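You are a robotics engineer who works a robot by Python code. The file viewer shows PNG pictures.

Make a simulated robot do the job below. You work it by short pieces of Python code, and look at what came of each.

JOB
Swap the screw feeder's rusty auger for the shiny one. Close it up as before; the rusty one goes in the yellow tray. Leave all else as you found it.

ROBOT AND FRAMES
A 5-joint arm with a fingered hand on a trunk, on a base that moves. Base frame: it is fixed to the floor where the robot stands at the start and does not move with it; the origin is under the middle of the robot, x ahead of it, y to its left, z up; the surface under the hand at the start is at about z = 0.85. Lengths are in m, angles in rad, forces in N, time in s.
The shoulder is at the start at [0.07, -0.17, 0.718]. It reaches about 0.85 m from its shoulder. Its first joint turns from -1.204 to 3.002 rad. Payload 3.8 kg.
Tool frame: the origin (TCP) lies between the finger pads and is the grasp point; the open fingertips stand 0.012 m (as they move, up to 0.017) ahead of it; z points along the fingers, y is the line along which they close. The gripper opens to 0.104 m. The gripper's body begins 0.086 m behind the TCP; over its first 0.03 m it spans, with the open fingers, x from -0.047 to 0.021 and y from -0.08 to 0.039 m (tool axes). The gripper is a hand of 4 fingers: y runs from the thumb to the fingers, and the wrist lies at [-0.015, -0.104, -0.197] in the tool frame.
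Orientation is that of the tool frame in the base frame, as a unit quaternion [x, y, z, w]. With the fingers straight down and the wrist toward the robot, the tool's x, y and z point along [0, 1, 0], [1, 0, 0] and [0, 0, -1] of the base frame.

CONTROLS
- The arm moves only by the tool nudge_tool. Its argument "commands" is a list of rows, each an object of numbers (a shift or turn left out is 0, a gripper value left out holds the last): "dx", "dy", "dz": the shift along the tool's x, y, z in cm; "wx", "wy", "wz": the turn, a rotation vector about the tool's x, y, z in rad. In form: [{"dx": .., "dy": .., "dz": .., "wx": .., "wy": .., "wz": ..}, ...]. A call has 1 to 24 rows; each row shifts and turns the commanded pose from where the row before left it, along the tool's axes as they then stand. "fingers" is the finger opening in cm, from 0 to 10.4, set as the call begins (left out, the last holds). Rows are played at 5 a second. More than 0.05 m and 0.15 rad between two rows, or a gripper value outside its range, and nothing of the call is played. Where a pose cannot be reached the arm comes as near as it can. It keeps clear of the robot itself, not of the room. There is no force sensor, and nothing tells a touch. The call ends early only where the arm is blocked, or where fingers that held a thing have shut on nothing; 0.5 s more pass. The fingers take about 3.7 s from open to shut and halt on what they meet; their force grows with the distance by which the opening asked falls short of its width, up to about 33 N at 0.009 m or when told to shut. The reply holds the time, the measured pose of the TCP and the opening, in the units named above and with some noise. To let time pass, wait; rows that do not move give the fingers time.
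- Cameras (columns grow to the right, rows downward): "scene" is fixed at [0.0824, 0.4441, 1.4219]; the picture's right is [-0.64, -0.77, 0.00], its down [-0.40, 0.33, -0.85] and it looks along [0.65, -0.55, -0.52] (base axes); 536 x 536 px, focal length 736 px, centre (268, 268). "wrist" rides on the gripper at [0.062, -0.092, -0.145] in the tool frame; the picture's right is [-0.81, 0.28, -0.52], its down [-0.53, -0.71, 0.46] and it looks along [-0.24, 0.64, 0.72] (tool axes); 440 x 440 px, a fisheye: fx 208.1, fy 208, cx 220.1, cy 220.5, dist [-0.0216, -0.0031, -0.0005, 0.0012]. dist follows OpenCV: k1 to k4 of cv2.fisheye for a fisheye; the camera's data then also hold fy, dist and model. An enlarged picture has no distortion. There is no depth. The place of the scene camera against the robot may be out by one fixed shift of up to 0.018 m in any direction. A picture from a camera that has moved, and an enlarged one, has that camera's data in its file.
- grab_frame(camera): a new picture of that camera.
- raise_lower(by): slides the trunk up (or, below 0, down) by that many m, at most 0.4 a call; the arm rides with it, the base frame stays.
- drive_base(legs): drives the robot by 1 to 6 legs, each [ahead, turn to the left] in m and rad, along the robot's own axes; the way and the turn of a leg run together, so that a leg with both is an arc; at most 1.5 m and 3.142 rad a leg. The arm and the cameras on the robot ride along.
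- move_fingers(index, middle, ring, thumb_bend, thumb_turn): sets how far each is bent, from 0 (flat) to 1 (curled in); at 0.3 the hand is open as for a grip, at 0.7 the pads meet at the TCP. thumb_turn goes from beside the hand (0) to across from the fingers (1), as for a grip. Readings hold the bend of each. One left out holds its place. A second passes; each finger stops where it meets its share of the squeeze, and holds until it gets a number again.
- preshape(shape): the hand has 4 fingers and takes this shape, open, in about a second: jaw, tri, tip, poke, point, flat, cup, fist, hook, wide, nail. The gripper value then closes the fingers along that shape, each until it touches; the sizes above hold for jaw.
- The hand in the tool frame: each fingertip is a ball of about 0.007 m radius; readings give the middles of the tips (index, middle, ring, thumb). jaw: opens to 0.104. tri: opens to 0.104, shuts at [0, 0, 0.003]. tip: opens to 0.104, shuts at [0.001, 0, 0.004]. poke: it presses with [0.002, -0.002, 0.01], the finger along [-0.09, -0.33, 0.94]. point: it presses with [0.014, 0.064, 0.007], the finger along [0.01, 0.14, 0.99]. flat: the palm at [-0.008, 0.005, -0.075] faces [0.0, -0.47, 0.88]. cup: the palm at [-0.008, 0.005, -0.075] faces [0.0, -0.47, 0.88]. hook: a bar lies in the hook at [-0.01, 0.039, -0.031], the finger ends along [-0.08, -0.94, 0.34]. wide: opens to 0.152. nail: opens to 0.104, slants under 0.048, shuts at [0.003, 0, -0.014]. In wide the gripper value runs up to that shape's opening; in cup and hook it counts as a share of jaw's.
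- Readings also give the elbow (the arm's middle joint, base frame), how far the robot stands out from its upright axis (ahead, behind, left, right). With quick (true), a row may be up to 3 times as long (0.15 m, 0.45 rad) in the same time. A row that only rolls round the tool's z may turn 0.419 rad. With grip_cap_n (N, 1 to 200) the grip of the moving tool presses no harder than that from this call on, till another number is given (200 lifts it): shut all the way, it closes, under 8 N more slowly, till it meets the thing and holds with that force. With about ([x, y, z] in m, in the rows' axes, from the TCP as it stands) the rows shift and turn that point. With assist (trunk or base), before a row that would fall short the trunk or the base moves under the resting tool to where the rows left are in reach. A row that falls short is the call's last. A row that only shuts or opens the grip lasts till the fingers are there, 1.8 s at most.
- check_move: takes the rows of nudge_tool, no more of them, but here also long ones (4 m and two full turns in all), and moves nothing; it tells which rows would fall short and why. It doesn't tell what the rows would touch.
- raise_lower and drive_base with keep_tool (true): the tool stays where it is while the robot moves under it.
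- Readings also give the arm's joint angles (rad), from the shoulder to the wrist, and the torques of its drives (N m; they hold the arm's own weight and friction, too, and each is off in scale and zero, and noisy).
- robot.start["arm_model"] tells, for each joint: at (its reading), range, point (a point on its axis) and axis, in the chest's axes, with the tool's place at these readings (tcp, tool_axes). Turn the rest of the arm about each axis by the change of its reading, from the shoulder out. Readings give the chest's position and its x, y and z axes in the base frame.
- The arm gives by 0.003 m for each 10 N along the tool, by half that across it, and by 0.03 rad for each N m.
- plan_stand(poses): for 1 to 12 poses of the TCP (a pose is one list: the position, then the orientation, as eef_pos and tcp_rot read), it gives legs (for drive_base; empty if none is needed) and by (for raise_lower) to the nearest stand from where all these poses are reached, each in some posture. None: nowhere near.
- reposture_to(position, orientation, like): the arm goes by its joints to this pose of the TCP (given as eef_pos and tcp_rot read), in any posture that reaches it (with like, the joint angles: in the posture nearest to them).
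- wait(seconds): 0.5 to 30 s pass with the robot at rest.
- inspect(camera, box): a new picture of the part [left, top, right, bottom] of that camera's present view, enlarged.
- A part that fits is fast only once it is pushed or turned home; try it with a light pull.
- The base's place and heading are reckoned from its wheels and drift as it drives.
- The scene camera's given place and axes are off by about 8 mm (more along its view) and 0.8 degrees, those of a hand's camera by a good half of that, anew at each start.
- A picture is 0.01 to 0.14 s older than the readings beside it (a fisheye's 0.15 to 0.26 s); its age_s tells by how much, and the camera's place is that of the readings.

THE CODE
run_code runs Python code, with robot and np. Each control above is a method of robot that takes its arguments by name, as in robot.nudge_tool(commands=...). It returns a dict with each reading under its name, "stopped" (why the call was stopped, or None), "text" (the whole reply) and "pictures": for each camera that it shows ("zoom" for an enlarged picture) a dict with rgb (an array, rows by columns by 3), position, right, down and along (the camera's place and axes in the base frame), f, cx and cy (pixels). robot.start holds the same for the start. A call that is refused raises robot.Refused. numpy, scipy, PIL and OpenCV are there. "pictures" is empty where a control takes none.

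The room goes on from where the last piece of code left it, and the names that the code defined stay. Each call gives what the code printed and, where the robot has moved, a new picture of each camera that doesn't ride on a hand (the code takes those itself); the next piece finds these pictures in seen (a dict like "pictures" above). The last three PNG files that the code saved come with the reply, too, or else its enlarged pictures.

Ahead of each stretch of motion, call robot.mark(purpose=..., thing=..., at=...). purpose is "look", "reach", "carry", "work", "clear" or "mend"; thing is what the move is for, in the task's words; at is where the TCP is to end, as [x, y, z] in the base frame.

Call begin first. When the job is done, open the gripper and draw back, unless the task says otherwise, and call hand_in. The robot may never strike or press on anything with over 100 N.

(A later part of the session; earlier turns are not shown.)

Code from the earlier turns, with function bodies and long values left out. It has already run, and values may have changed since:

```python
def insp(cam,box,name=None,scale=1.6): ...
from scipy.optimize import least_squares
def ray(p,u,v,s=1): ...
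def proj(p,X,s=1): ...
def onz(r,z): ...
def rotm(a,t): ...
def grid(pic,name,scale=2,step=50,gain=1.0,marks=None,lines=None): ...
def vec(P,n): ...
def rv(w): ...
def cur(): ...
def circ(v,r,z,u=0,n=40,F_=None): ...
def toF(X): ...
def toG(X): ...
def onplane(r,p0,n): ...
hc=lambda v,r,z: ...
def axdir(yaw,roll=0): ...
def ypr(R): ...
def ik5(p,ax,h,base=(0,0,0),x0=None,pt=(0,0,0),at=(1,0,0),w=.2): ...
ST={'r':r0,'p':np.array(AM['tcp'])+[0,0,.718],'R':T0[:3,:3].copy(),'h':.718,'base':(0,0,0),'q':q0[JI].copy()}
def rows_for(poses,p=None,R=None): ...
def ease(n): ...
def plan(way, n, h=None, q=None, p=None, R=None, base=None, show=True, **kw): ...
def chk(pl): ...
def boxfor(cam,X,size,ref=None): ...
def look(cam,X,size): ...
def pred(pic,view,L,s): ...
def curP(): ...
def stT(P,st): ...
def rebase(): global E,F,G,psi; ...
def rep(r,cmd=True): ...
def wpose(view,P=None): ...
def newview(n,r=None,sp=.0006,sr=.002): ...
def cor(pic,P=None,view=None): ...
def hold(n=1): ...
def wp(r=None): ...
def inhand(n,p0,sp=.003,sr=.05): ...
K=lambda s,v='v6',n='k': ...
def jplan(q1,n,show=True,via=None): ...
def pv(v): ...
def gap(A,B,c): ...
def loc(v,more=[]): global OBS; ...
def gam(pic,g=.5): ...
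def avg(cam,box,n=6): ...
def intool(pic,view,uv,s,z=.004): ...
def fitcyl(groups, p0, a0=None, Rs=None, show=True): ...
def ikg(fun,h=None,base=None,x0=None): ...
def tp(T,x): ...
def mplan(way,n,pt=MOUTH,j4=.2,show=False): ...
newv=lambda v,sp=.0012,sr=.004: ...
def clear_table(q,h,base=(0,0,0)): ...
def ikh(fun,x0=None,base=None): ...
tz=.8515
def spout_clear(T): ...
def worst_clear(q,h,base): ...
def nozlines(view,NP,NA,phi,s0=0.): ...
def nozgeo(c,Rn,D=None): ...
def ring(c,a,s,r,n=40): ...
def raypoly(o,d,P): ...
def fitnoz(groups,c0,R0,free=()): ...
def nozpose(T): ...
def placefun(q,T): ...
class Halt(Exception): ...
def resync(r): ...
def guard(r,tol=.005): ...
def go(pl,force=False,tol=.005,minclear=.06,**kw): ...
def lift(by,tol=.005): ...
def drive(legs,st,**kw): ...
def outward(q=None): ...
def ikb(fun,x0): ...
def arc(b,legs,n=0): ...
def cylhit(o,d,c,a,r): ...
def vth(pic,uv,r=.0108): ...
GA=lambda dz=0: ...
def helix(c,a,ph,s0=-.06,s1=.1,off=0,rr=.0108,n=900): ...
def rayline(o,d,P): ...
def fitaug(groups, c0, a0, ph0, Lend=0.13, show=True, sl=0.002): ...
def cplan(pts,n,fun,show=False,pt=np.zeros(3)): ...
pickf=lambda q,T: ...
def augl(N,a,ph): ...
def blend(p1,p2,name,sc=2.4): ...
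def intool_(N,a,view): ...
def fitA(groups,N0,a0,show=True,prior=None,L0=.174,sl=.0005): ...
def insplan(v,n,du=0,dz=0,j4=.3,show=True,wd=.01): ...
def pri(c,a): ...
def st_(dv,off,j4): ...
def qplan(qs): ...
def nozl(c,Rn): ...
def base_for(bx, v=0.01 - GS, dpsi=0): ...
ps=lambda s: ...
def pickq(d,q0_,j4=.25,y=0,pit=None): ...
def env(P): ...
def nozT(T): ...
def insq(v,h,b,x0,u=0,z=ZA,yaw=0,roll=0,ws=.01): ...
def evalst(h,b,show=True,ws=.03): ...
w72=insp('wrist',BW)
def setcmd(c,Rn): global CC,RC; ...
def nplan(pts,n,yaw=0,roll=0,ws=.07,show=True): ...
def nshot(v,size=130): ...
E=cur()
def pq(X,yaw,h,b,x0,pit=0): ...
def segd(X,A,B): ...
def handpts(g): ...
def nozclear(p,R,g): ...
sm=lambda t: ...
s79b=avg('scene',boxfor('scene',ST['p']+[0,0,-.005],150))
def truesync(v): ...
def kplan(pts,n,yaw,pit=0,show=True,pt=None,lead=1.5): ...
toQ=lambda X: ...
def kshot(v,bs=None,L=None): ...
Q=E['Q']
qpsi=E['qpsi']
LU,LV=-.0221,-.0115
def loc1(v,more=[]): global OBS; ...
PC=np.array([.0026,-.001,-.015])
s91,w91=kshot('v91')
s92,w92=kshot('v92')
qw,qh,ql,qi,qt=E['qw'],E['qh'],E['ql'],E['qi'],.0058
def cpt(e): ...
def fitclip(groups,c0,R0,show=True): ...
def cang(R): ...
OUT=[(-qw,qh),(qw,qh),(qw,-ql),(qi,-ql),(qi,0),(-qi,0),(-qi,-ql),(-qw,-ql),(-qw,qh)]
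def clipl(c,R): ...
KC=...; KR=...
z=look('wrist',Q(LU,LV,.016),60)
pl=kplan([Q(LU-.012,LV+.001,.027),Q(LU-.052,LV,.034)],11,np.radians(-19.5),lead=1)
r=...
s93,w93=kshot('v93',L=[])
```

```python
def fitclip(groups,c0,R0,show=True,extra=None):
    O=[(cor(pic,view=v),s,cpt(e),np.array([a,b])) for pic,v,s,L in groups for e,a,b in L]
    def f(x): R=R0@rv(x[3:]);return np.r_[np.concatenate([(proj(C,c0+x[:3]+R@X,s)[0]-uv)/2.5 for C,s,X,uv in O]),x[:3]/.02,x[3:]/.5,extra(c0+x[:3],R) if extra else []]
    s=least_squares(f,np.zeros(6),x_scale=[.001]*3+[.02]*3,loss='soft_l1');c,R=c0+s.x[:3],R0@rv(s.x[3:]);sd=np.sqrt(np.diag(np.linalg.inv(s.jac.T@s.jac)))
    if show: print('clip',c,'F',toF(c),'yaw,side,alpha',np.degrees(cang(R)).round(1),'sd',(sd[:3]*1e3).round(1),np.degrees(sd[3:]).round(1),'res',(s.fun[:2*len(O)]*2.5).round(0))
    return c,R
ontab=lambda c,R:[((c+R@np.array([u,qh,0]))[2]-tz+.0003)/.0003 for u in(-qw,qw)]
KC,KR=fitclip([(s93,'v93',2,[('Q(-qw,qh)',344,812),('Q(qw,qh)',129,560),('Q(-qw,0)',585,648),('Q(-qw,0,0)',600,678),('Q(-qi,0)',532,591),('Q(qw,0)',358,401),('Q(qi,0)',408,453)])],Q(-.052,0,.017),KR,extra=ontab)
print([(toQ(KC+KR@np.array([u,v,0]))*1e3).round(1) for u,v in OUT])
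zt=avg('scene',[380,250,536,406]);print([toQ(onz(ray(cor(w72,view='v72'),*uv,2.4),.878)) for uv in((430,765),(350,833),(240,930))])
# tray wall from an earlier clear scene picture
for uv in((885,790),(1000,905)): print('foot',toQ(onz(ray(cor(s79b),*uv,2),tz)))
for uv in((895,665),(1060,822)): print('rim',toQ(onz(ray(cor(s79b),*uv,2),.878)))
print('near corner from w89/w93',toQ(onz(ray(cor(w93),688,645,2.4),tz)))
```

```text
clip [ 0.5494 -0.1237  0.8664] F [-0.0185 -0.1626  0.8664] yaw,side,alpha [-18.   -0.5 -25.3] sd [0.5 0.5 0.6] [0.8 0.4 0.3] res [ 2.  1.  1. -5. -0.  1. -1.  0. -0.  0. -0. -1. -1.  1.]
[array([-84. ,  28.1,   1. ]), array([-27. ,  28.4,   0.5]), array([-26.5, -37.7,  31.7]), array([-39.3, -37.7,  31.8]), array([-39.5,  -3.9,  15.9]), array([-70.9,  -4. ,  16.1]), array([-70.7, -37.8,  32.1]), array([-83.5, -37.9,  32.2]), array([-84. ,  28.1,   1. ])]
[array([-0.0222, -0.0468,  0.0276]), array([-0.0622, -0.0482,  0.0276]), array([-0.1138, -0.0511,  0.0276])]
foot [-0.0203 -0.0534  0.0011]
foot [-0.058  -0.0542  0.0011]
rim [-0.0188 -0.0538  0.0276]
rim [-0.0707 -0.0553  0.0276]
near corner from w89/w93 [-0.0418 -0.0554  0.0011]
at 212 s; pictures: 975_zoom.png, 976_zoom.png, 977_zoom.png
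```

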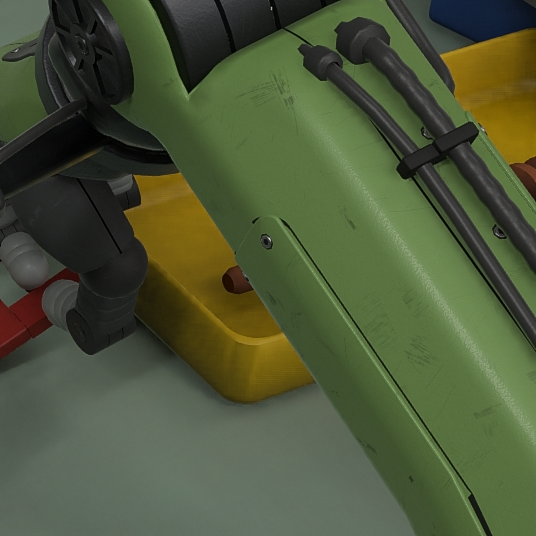

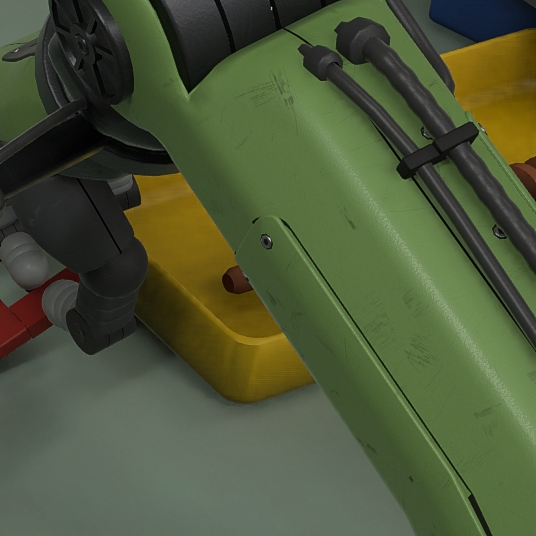

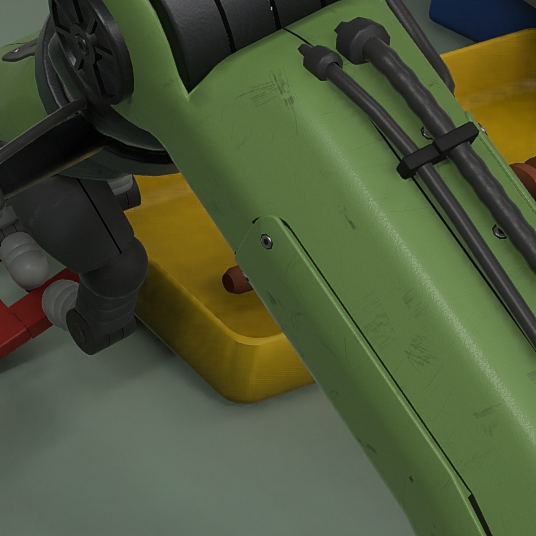

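```python
tzq=E['tz'];ontab=lambda c,R:[((c+R@np.array([u,qh,0]))[2]-tzq+.0003)/.0003 for u in(-qw,qw)]
pl=kplan([Q(LU-.052,LV-.008,.0365),Q(LU-.052,LV-.022,.037),Q(LU-.052,LV-.025,.035)],7,np.radians(-18.5),lead=1)
try: r=go(pl)
except Halt as e: print(e);r=ST['r']
newview('v94',r);print(r['fingertips'],r['bend'])
BS=boxfor('scene',Q(-.055,-.035,.015),110);s94,w94=kshot('v94',L=[]);zt2=avg('scene',[380,250,536,406]);blend(zt,zt2,'c.png',2)
```

```text
[ 0.5273 -0.1334  0.8712] [  0.  -19.4 -13.5] [ 0.487   0.293   1.5808 -1.4476  0.0367] 0.168
  [ 0.5262 -0.1369  0.8724] [  0.  -19.3 -14.1] [ 0.4872  0.2991  1.5815 -1.4482  0.0299] 0.169
  [ 0.5248 -0.1411  0.8732] [  0.  -19.1 -14.7] [ 0.4866  0.3064  1.5813 -1.4469  0.022 ] 0.169
  [ 0.5233 -0.1457  0.8734] [  0.  -18.9 -15.4] [ 0.4852  0.314   1.58   -1.4436  0.0141] 0.170
  [ 0.5219 -0.15    0.8736] [ -0.  -18.7 -16. ] [ 0.4838  0.3213  1.5786 -1.4402  0.0065] 0.170
  [ 0.5208 -0.1535  0.8732] [ -0.  -18.6 -16.5] [ 0.4819  0.327   1.5765 -1.4356  0.0007] 0.170
  [ 0.5201 -0.1556  0.8718] [ -0.  -18.5 -16.8] [ 0.4794  0.3302  1.5732 -1.4294 -0.0023] 0.170
t 213.8 stop None | tcp [ 0.5193 -0.1552  0.8705] F [-0.0468 -0.1958  0.8705] pyr [  0.14 -18.42 -16.96] | err mm [-0.8  0.4 -1.3] deg [-0.19 -0.08  0.12]
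   q [ 0.469  0.33   1.58  -1.424 -0.003] chest [-0.0221, 0.2817, 1.2302] h 1.2297 gap 0.0073 tq [12.43  4.58  0.71  6.43 -0.03  0.31 -0.02]
   elbow clear 0.169
[[0.0028, 0.0107, -0.0124], [-0.0087, -0.0037, -0.0538], [-0.0248, -0.0059, -0.0623], [0.0027, -0.0134, -0.0149]] [0.74, 0.97, 0.99, 0.5, 1.0]
[('TIP("v94",0)', 610, 552), ('TIP("v94",3)', 558, 747)]
[('TIP("v94",0)', 597, 472), ('TIP("v94",3)', 701, 574)]
at 214 s; pictures: scene, b.png, a.png, c.png
```

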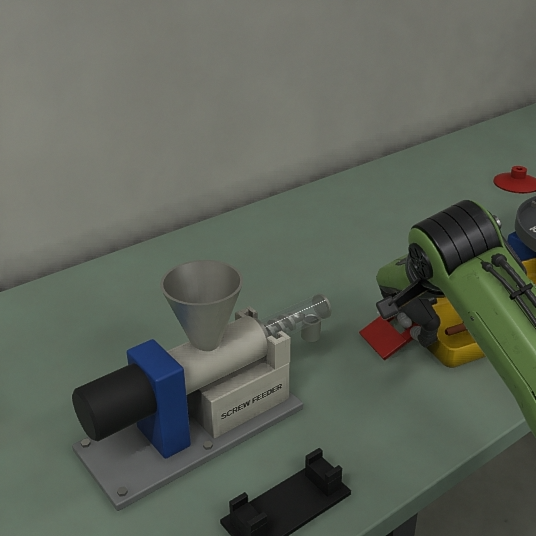

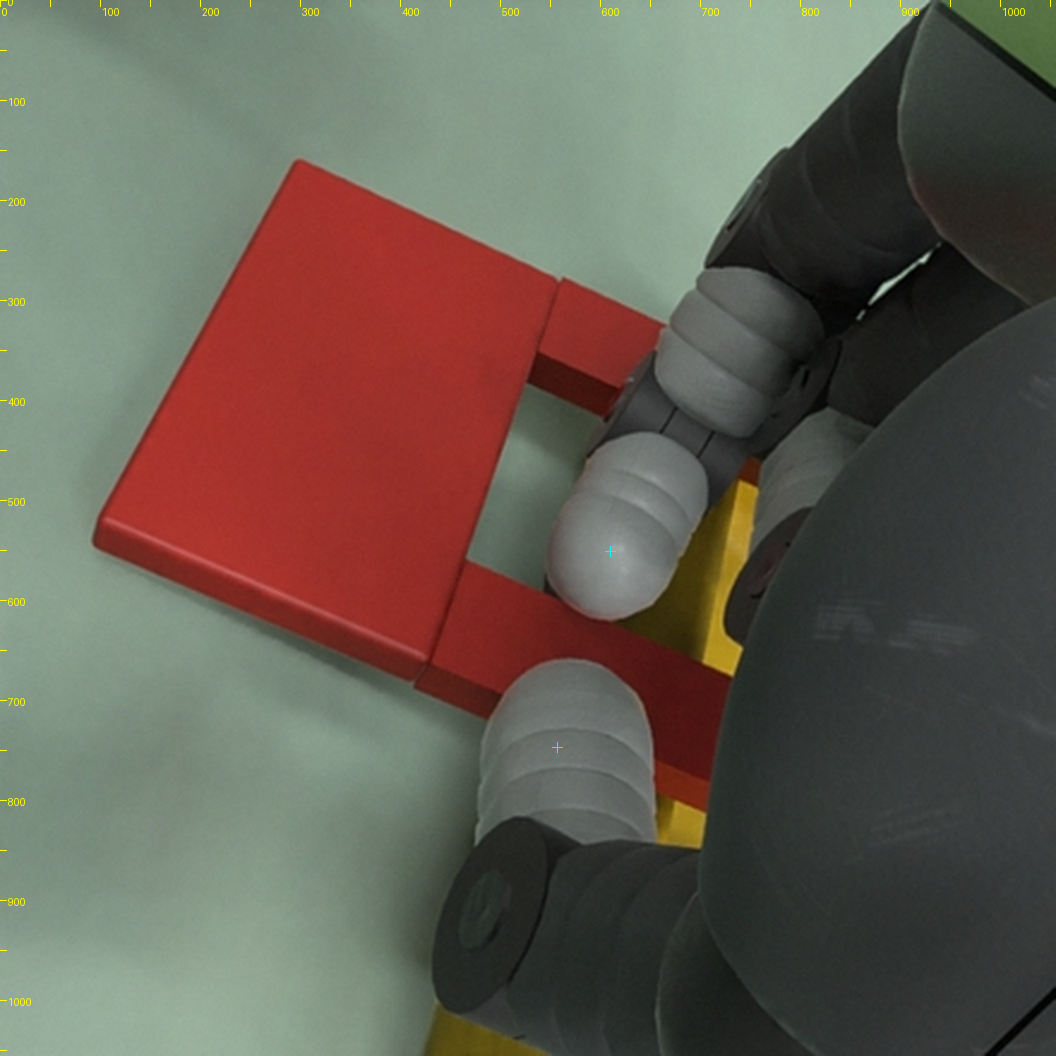

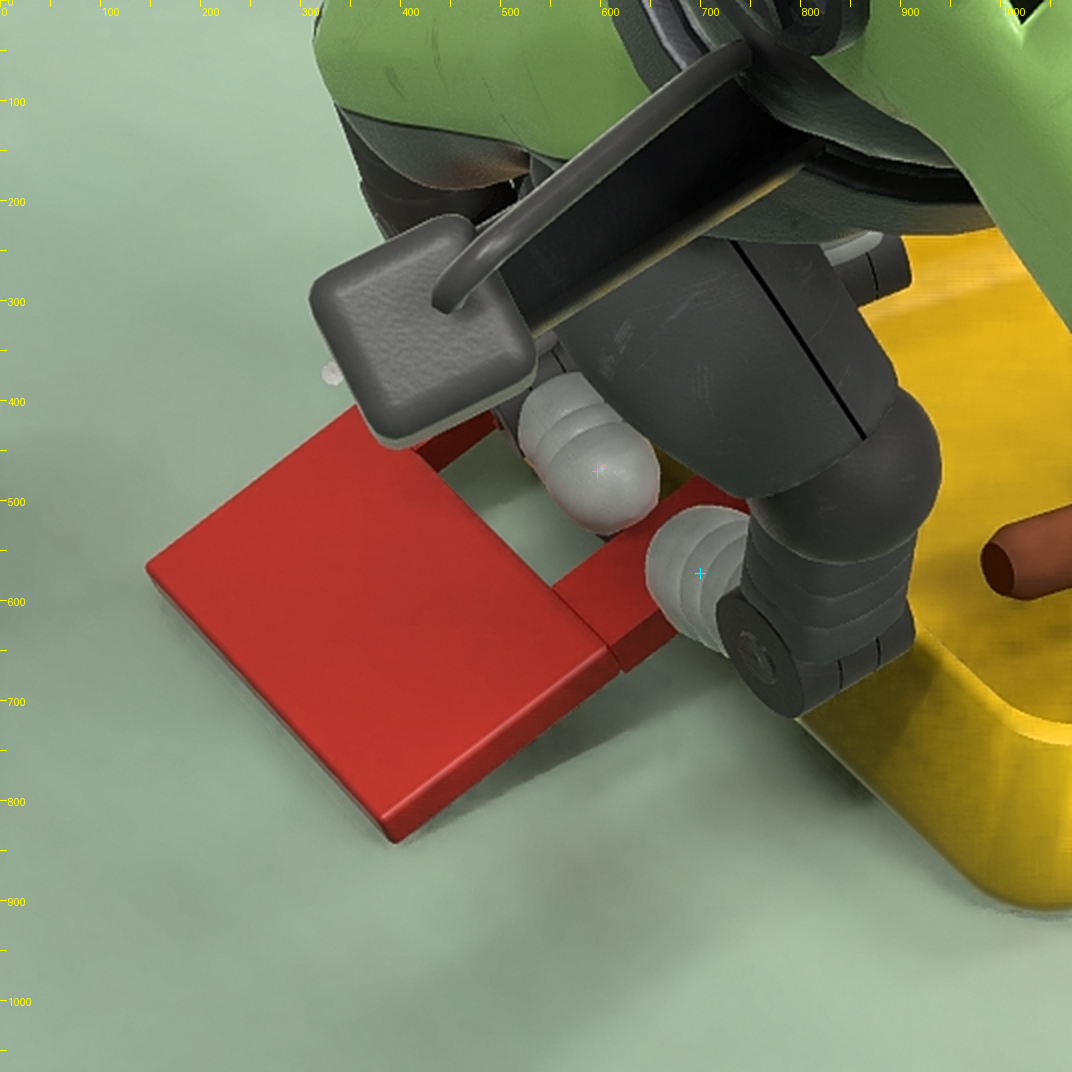

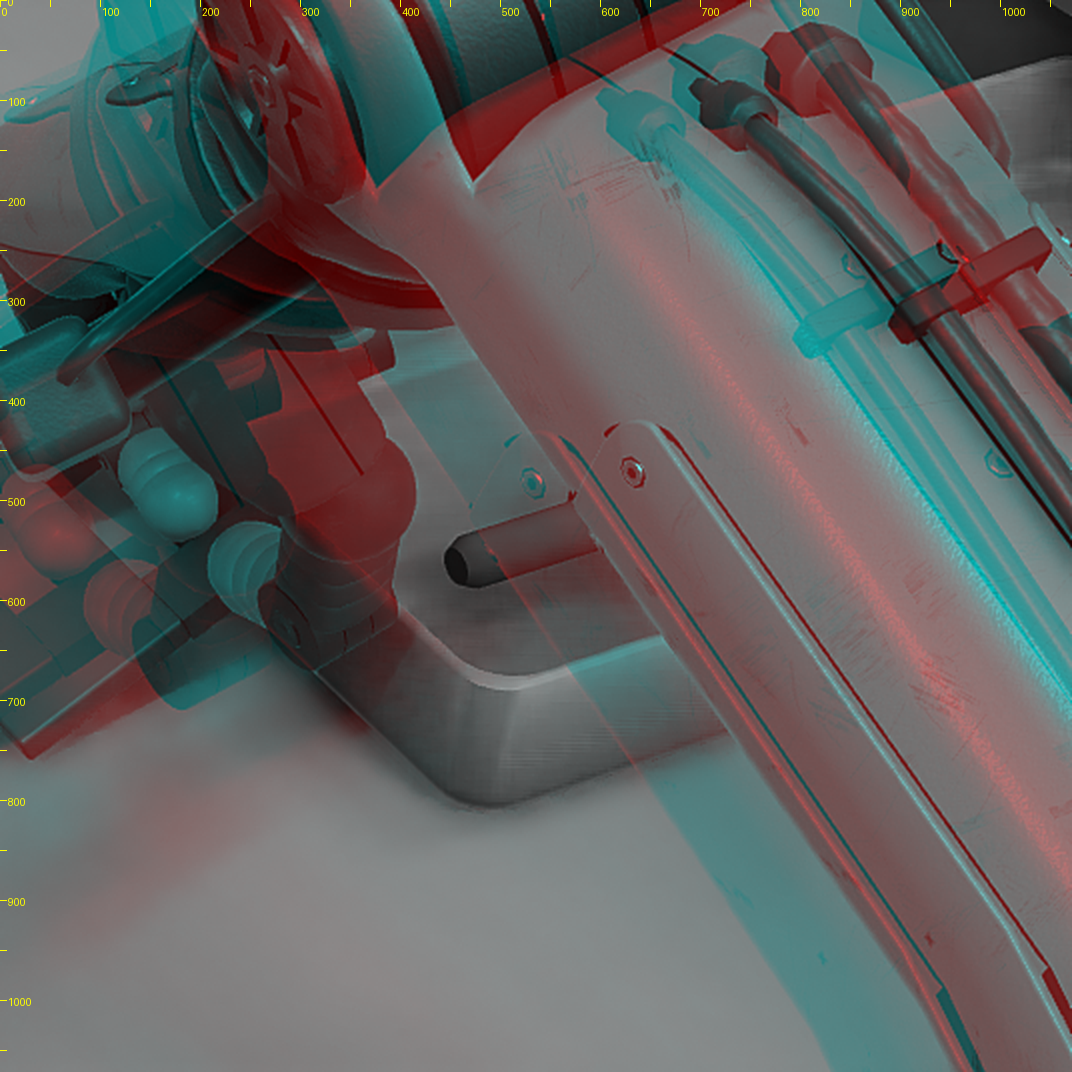

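```python
p,R=wpose('v94')
g=[(s94,'v94',2,[('Q(-qw,qh)',379,820),('Q(qw,qh)',145,568),('Q(-qw,0)',610,645),('Q(-qw,0,0)',626,673),('Q(-qi,0)',553,587),('Q(qi,0)',416,448)]),(w94,'v94',2.4,[('Q(qw,qh)',297,158),('Q(-qw,qh)',100,515),('Q(-qw,0)',431,661),('Q(-qw,0,0)',413,686),('Q(-qi,0)',467,560),('Q(qw,0)',563,277),('Q(qi,0)',539,351)])]
KC,KR=fitclip(g,Q(-.055,-.028,.017),KR);print([(toQ(KC+KR@np.array([u,v,0]))*1e3).round(1) for u,v in OUT[:4]])
KC1,KR1=fitclip(g[:1],KC,KR,extra=ontab);print([(toQ(KC1+KR1@np.array([u,v,0]))*1e3).round(1) for u,v in OUT[:4]])
for uv in((703,660),(738,485),(660,835)):
    X=onz(ray(cor(w94),*uv,2.4),.878);print(toQ(X),KR.T@(X-KC))
print(toQ(onz(ray(cor(s94),930,650,2),.878)),toQ(onz(ray(cor(s94),900,822,2),tzq)))
```

```text
clip [ 0.5435 -0.1486  0.8662] F [-0.023  -0.1878  0.8662] yaw,side,alpha [-16.    0.6 -29.1] sd [0.5 0.6 0.7] [0.7 0.5 0.3] res [-0.  0. -1. -3. -6. -1. -6. -3. -6. -1. -4.  2.  3.  1.  3. 12. -1.  3.  1.  1. -2.  3.  0.  1. -1.  1.]
[array([-82.6,   0.5,  -1.9]), array([-25.6,   2.7,  -1.3]), array([-23.5, -61. ,  34.3]), array([-36.3, -61.5,  34.1])]
clip [ 0.5421 -0.1477  0.867 ] F [-0.0245 -0.187   0.867 ] yaw,side,alpha [-16.    0.1 -28.2] sd [0.4 0.4 0.5] [0.9 0.4 0.4] res [ 4. -0.  1. -1. -1. -0. -2. -1. -1.  1.  0.  5.]
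[array([-84.4,   1.3,  -0.3]), array([-27.5,   3.4,  -0.2]), array([-25.1, -60.8,  34.3]), array([-37.8, -61.3,  34.3])]
[-0.0609 -0.0594  0.0276] [-0.0088 -0.0317 -0.004 ]
[-0.0345 -0.0581  0.0276] [ 0.0175 -0.0314 -0.0042]
[-0.0839 -0.0592  0.0276] [-0.0318 -0.0309 -0.0033]
[-0.106  -0.0581  0.0276] [-0.105  -0.0581  0.    ]
at 214 s; pictures: none, as the robot has not moved
```

```python
pl=kplan([Q(LU-.052,LV-.0285,.035),Q(LU-.052,LV-.029,.0338)],2,np.radians(-18.5),lead=1);r=go(pl)
robot.mark(purpose='clear',thing='red clip',at=[0.53,-0.145,0.895])
r=go(hold(1),fingers=2.1);newview('v95',r);print(r['fingertips'],r['bend'])
s95,w95=kshot('v95',L=[])
```

```text
[ 0.5194 -0.1579  0.8718] [ -0.  -18.5 -17.1] [ 0.4787  0.3342  1.5721 -1.4276 -0.0045] 0.170
  [ 0.5189 -0.1595  0.8707] [ -0.  -18.5 -17.2] [ 0.4768  0.3365  1.5692 -1.4229 -0.0052] 0.169
t 214.7 stop None | tcp [ 0.5179 -0.1589  0.8709] F [-0.0481 -0.1995  0.8709] pyr [  0.1  -18.26 -17.37] | err mm [-1.   0.6  0.2] deg [-0.15 -0.05  0.27]
   q [ 0.469  0.337  1.574 -1.421 -0.007] chest [-0.0216, 0.2818, 1.2304] h 1.2297 gap 0.0071 tq [11.87  5.15  0.93  5.65 -0.06  0.33  0.01]
   elbow clear 0.169
t 216.0 stop None | tcp [ 0.5172 -0.1601  0.8693] F [-0.0487 -0.2008  0.8693] pyr [ -0.04 -18.4  -17.39] | err mm [-1.7 -0.6 -1.4] deg [-0.13  0.08  0.09]
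   q [ 0.468  0.337  1.574 -1.417 -0.007] chest [-0.0218, 0.2818, 1.2307] h 1.2297 gap 0.0208 tq [13.04  3.91  1.08  6.89 -0.06  0.44  0.01]
   elbow clear 0.168
[[0.0028, 0.0183, -0.0133], [-0.0093, -0.0037, -0.0486], [-0.0246, -0.007, -0.0553], [0.0035, -0.0178, -0.0153]] [0.72, 0.93, 0.95, 0.5, 1.0]
[('TIP("v95",0)', 631, 496), ('TIP("v95",3)', 541, 782)]
[('TIP("v95",0)', 602, 434), ('TIP("v95",3)', 752, 595)]
at 216 s; pictures: scene, b.png, a.png
```

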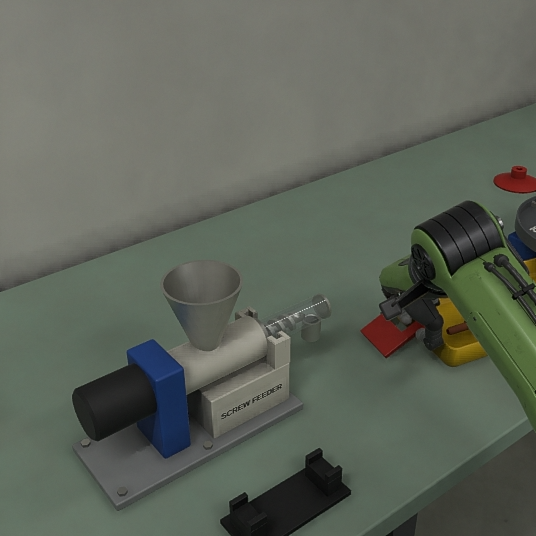

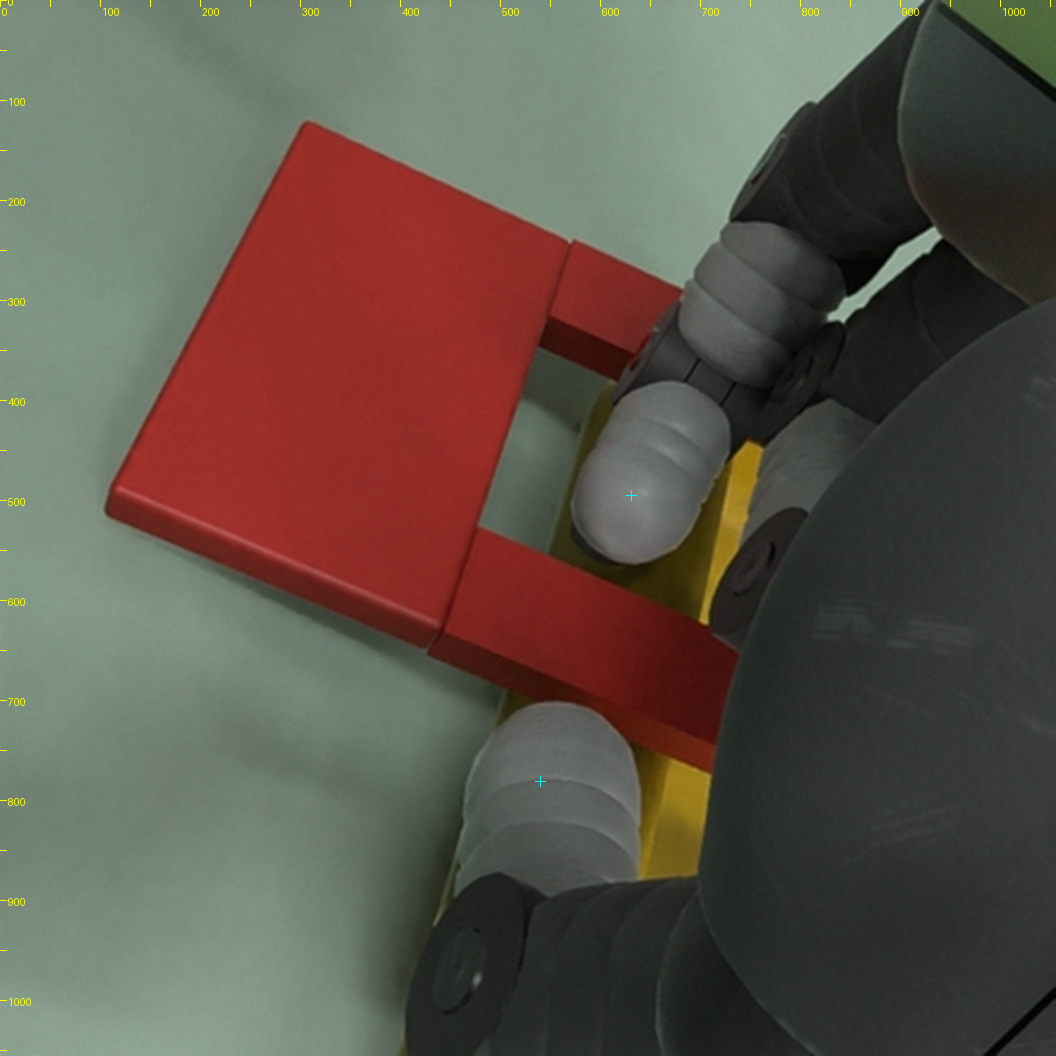

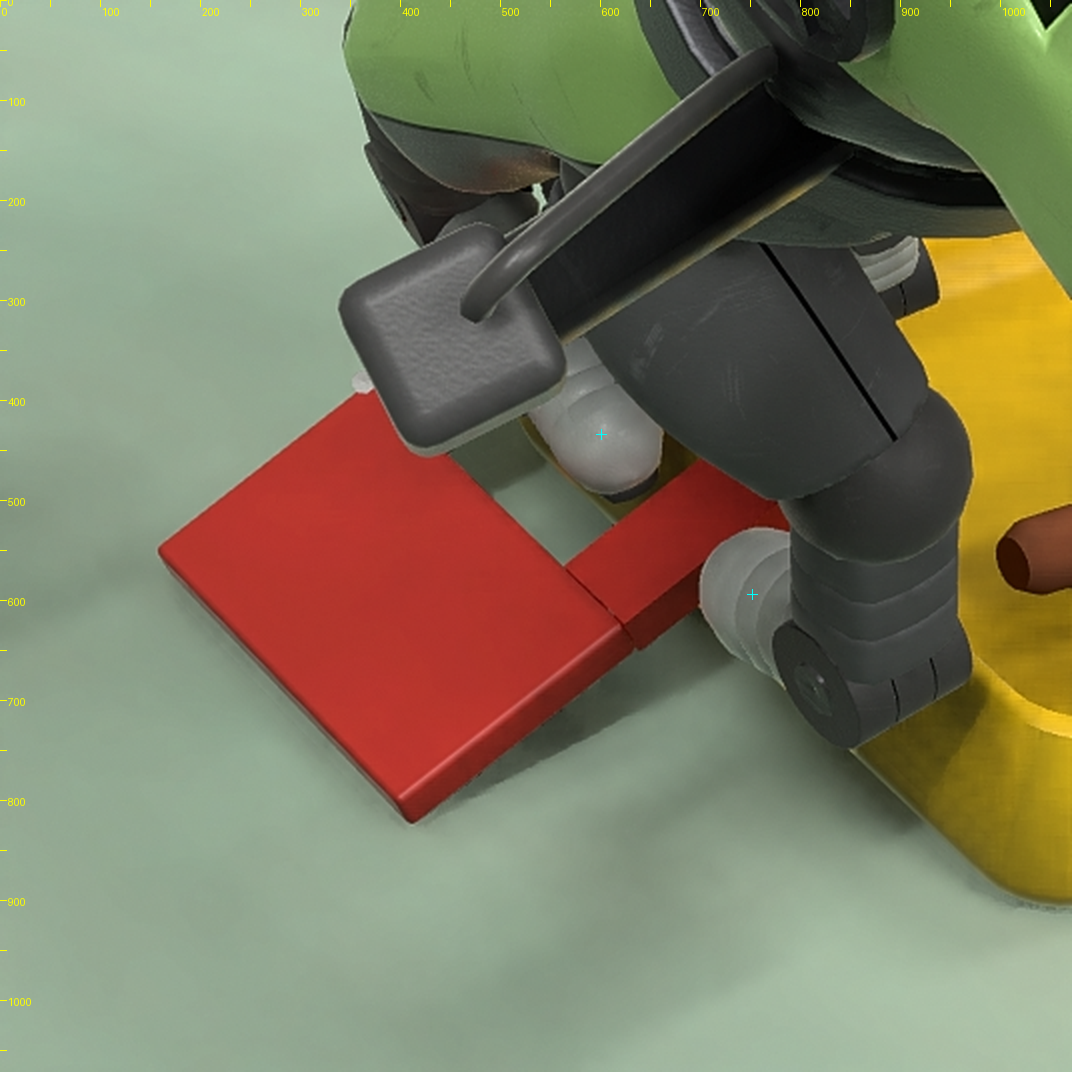

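```python
g=[(s95,'v95',2,[('Q(-qw,qh)',396,799),('Q(qw,qh)',157,551),('Q(-qw,0)',624,623),('Q(-qw,0,0)',640,652),('Q(-qi,0)',567,567)]),(w95,'v95',2.4,[('Q(qw,qh)',305,120),('Q(-qw,qh)',112,483),('Q(-qw,0)',445,630),('Q(-qw,0,0)',427,653),('Q(-qi,0)',479,527),('Q(qw,0)',574,239),('Q(qi,0)',550,315)])]
KC,KR=fitclip(g,KC1,KR1,extra=ontab);KC,KR=fitclip(g[:1],KC,KR,extra=ontab);kyaw=cang(KR)[0]
KP=lambda u,v,z:KC+KR@np.array([u,v,z]);PV=.0096
p0=ST['p']+ST['R']@PC;up=-ST['R'][:,2]
robot.mark(purpose='reach',thing='red clip',at=[float(x) for x in KP(0,PV,.007)])
pl=kplan([p0+.014*up,KP(0,PV,.004)+.048*up],6,kyaw);r=go(pl)
r=robot.preshape(shape='tip');rep(r)
PC=np.array([.0002,-.0014,.0033]);up=-ST['R'][:,2]
pl=kplan([KP(0,PV,.004)+.010*up],5,kyaw);r=go(pl,fingers=6.6,grip_cap_n=9);newview('v96',r);print(r['fingertips'],r['bend'])
BK=boxfor('wrist',ST['p']+ST['R']@[.008,-.004,.003],130);BS=boxfor('scene',KP(0,0,.005),100)
def cshot(v,c,R,bs=None):
    w=insp('wrist',BK);grid(cor(w),'b.png',2.4,gain=1.5,lines=clipl(c,R),marks=pred(w,v,[f'TIP("{v}",{i})' for i in(0,3)],2.4))
    s=avg('scene',bs or boxfor('scene',c,100));grid(cor(s),'a.png',2,gain=1.7,lines=clipl(c,R),marks=pred(s,v,[f'TIP("{v}",{i})' for i in(0,3)],2));return s,w
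s96,w96=cshot('v96',KC,KR,BS)
```

```text
clip [ 0.5444 -0.1521  0.8675] F [-0.0219 -0.1912  0.8675] yaw,side,alpha [-15.    0.7 -29. ] sd [0.3 0.4 0.5] [0.8 0.5 0.3] res [ 2. -1. -1. -6. -3. -3. -4. -6. -4. -4.  1.  2.  1. 10. -2. -0. -0. -0. -2.  2. -3.  3. -3.  2.]
clip [ 0.544  -0.1521  0.8666] F [-0.0224 -0.1913  0.8666] yaw,side,alpha [-15.2  -0.1 -27.6] sd [0.4 0.4 0.5] [0.9 0.5 0.5] res [ 3. -0.  1. -1. -0.  1. -2. -1. -2.  1.]
  [ 0.5195 -0.1578  0.8767] [ -0.  -17.9 -17.6] [ 0.4832  0.3347  1.5819 -1.4387 -0.0188] 0.172
  [ 0.5215 -0.1549  0.8847] [ -0.  -17.  -17.9] [ 0.4947  0.3299  1.5945 -1.4577 -0.0381] 0.175
  [ 0.5299 -0.1493  0.8885] [ -0.  -16.  -17.5] [ 0.5174  0.3137  1.5773 -1.4573 -0.0569] 0.175
  [ 0.5383 -0.1436  0.8923] [  0.  -15.2 -17.1] [ 0.5407  0.2978  1.5584 -1.4573 -0.0715] 0.175
  [ 0.5455 -0.1386  0.8956] [  0.  -15.2 -16.2] [ 0.5624  0.2847  1.5392 -1.4598 -0.0695] 0.176
  [ 0.5504 -0.1352  0.8978] [  0.  -15.2 -15.6] [ 0.5772  0.276   1.5257 -1.4611 -0.0678] 0.176
t 217.6 stop None | tcp [ 0.5492 -0.1357  0.8972] F [-0.0181 -0.1746  0.8972] pyr [ -0.32 -14.77 -15.7 ] | err mm [-1.3 -0.5 -0.6] deg [-0.05  0.33  0.37]
   q [ 0.569  0.276  1.532 -1.461 -0.073] chest [-0.0216, 0.2819, 1.2307] h 1.2297 gap 0.0212 tq [14.51  2.81  0.44  6.77 -0.07  0.43 -0.03]
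   elbow clear 0.175
t 218.5 stop None | tcp [ 0.5489 -0.1356  0.897 ] F [-0.0184 -0.1745  0.897 ] pyr [ -0.32 -14.77 -15.7 ] | err mm [-1.6 -0.4 -0.8] deg [-0.05  0.33  0.37]
   q [ 0.569  0.276  1.532 -1.461 -0.073] chest [-0.0217, 0.2818, 1.2307] h 1.2297 gap 0.0931 tq [14.03  3.96  1.13  6.65 -0.08  0.46  0.  ]
  [ 0.5502 -0.1358  0.8949] [ -0.  -15.2 -15.6] [ 0.5731  0.2765  1.5213 -1.4527 -0.067 ] 0.175
  [ 0.5499 -0.1367  0.8906] [  0.  -15.2 -15.6] [ 0.5672  0.2772  1.5147 -1.4404 -0.0658] 0.173
  [ 0.5495 -0.1377  0.8858] [  0.  -15.2 -15.7] [ 0.5608  0.2781  1.5071 -1.4266 -0.0645] 0.172
  [ 0.5491 -0.1386  0.8815] [ -0.  -15.2 -15.7] [ 0.5552  0.2788  1.5    -1.414  -0.0634] 0.170
  [ 0.5489 -0.1392  0.8786] [ -0.  -15.2 -15.8] [ 0.5514  0.2792  1.495  -1.4055 -0.0626] 0.169
t 220.0 stop None | tcp [ 0.5471 -0.1394  0.8778] F [-0.02   -0.1784  0.8778] pyr [ -0.21 -14.88 -15.78] | err mm [-1.8 -0.2 -0.8] deg [0.03 0.2  0.29]
   q [ 0.545  0.279  1.501 -1.405 -0.066] chest [-0.0217, 0.2818, 1.2307] h 1.2297 gap 0.0667 tq [13.77  3.23  1.11  6.82 -0.04  0.52  0.  ]
   elbow clear 0.168
[[-0.0001, 0.0404, 0.0045], [-0.0089, -0.0036, -0.0463], [-0.0248, -0.0072, -0.0556], [0.0009, -0.0408, 0.0033]] [0.44, 0.93, 0.95, 0.43, 1.0]
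[('TIP("v96",0)', 685, 258), ('TIP("v96",3)', 476, 863)]
[('TIP("v96",0)', 290, 365), ('TIP("v96",3)', 681, 749)]
at 220 s; pictures: scene, b.png, a.png
```

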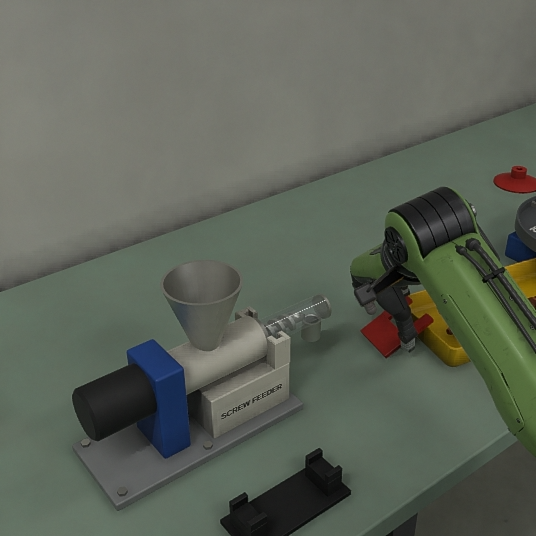

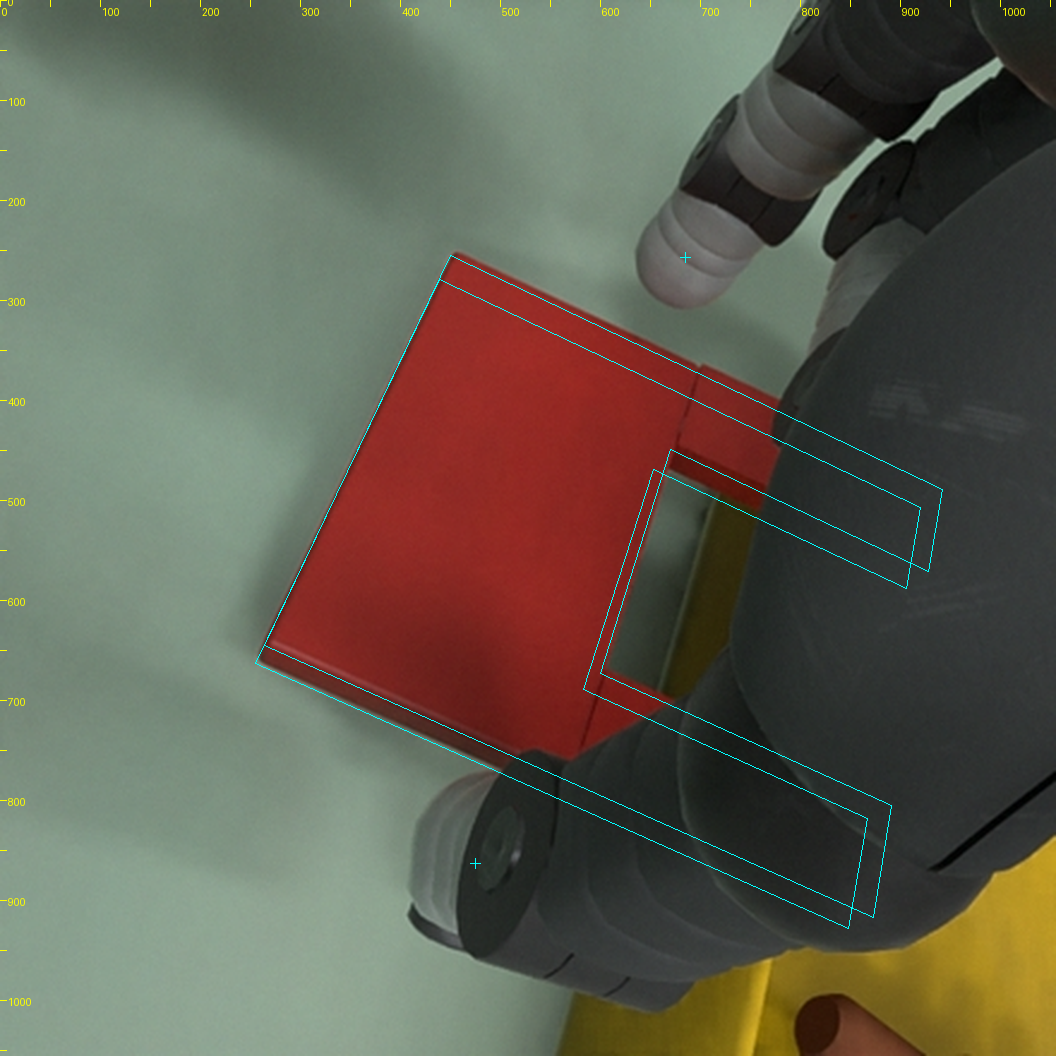

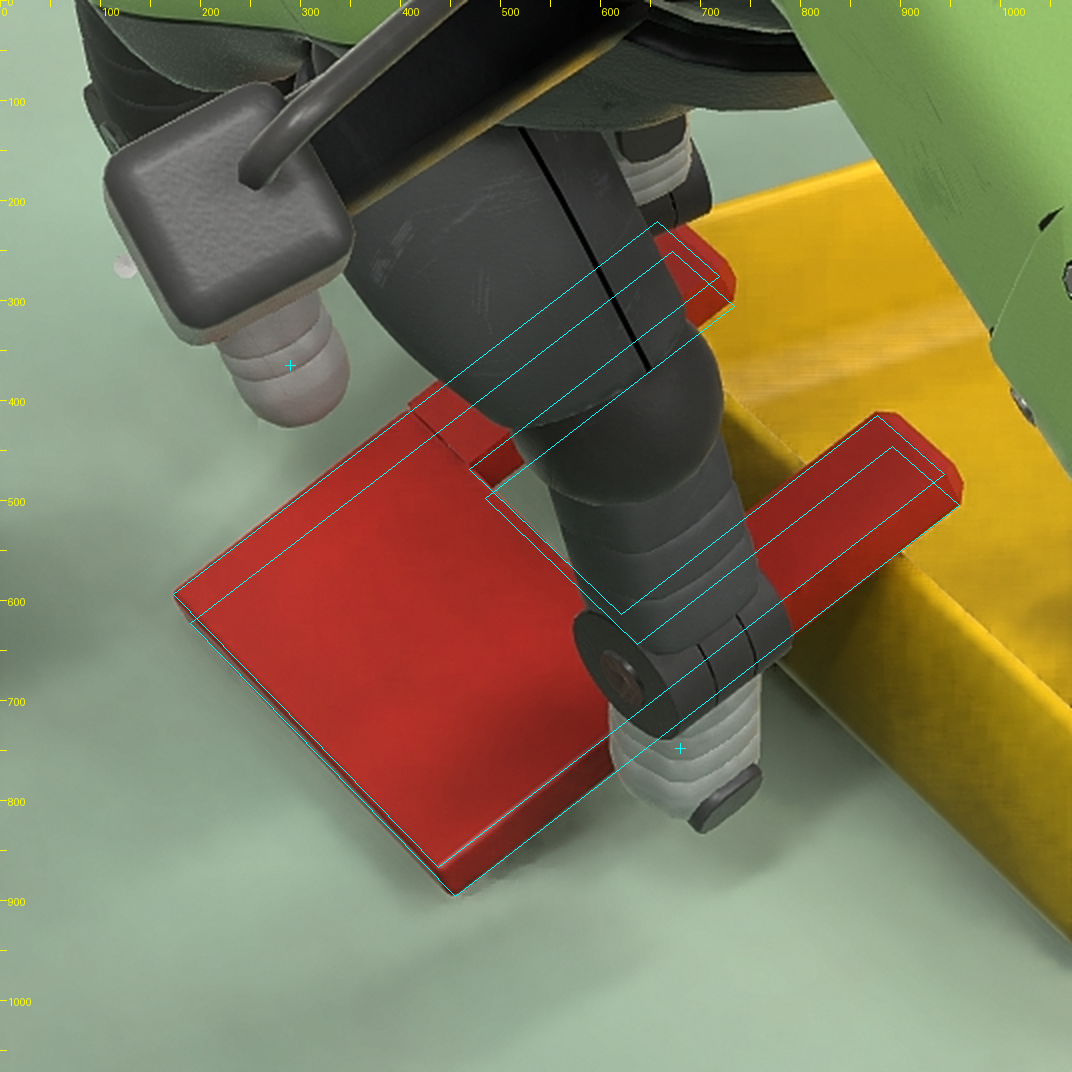

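```python
gs=[(s96,'v96',2,[('Q(-qw,qh)',439,868),('Q(-qw,qh,0)',455,897),('Q(qw,qh)',171,594),('Q(qw,0)',409,405),('Q(qi,0)',471,468),('Q(-qi,-ql)',876,413),('Q(-qw,-ql,0)',960,505),('Q(qi,-ql,0)',733,304)])]
KC,KR=fitclip(gs,KC,KR,extra=ontab);kyaw=cang(KR)[0]
gw=[(w96,'v96',2.4,[('Q(qw,qh)',454,250),('Q(-qw,qh)',266,642),('Q(qw,0)',701,364),('Q(qi,0)',675,446),('Q(-qi,0)',606,671)])]
c2,R2=fitclip(gs+gw,KC,KR)
E=cur();print([KR.T@(E['TIP']('v96',i)-KC) for i in(0,3)],[R2.T@(E['TIP']('v96',i)-c2) for i in(0,3)])
truesync('v96');PC=np.array([.0003,-.0008,.0035])
pl=kplan([KP(0,PV,.0030)],3,kyaw,pit=np.radians(.7));r=go(pl);newview('v97',r)
s97,w97=cshot('v97',KC,KR,BS);E=cur();print([KR.T@(E['TIP']('v97',i)-KC) for i in(0,3)])
```

```text
clip [ 0.5441 -0.1521  0.8668] F [-0.0223 -0.1913  0.8668] yaw,side,alpha [-15.2   0.2 -27.9] sd [0.3 0.3 0.3] [0.4 0.3 0.3] res [-0. -0.  1. -0.  2. -1.  0.  5. -2. -1.  1.  1. -1. -1.  0. -0.]
clip [ 0.5446 -0.1526  0.8665] F [-0.0218 -0.1917  0.8665] yaw,side,alpha [-14.9   0.8 -27.8] sd [0.3 0.4 0.5] [0.4 0.4 0.2] res [-0. -0.  0. -1.  1. -5. -1.  2. -3. -3.  1.  1. -1. -0. -0. -3.  1.  2.  1.  1. -3.  4. -2.  0. -4. -0.]
[array([0.0407, 0.0072, 0.0113]), array([-0.0425,  0.008 ,  0.0135])] [array([0.0402, 0.0075, 0.0112]), array([-0.043 ,  0.0081,  0.0145])]
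synced [ 0.5475  0.2803  1.4996 -1.4088 -0.0666] res [ 0.      0.0001 -0.     -0.0003  0.0001 -0.0002]
  [ 0.5472 -0.1402  0.875 ] [  0.2 -15.1 -16. ] [ 0.5403  0.2815  1.4982 -1.3937 -0.0641] 0.167
  [ 0.5474 -0.1413  0.8712] [  0.7 -15.2 -16.1] [ 0.5312  0.283   1.4953 -1.3736 -0.061 ] 0.165
  [ 0.5476 -0.1421  0.8684] [  0.7 -15.2 -16.1] [ 0.5291  0.2834  1.488  -1.3643 -0.0606] 0.164
t 221.1 stop None | tcp [ 0.5484 -0.143   0.8673] F [-0.0185 -0.1819  0.8673] pyr [  0.59 -14.99 -16.08] | err mm [ 0.8 -0.9 -1.1] deg [0.06 0.09 0.14]
   q [ 0.525  0.281  1.485 -1.36  -0.061] chest [-0.0218, 0.2818, 1.2307] h 1.2297 gap 0.0667 tq [13.52  4.03  0.77  7.22 -0.08  0.49 -0.01]
   elbow clear 0.162
[('TIP("v97",0)', 685, 258), ('TIP("v97",3)', 476, 863)]
[('TIP("v97",0)', 297, 417), ('TIP("v97",3)', 684, 808)]
[array([0.0429, 0.0091, 0.0011]), array([-0.0403,  0.0103,  0.0023])]
at 221 s; pictures: scene, b.png, a.png
```

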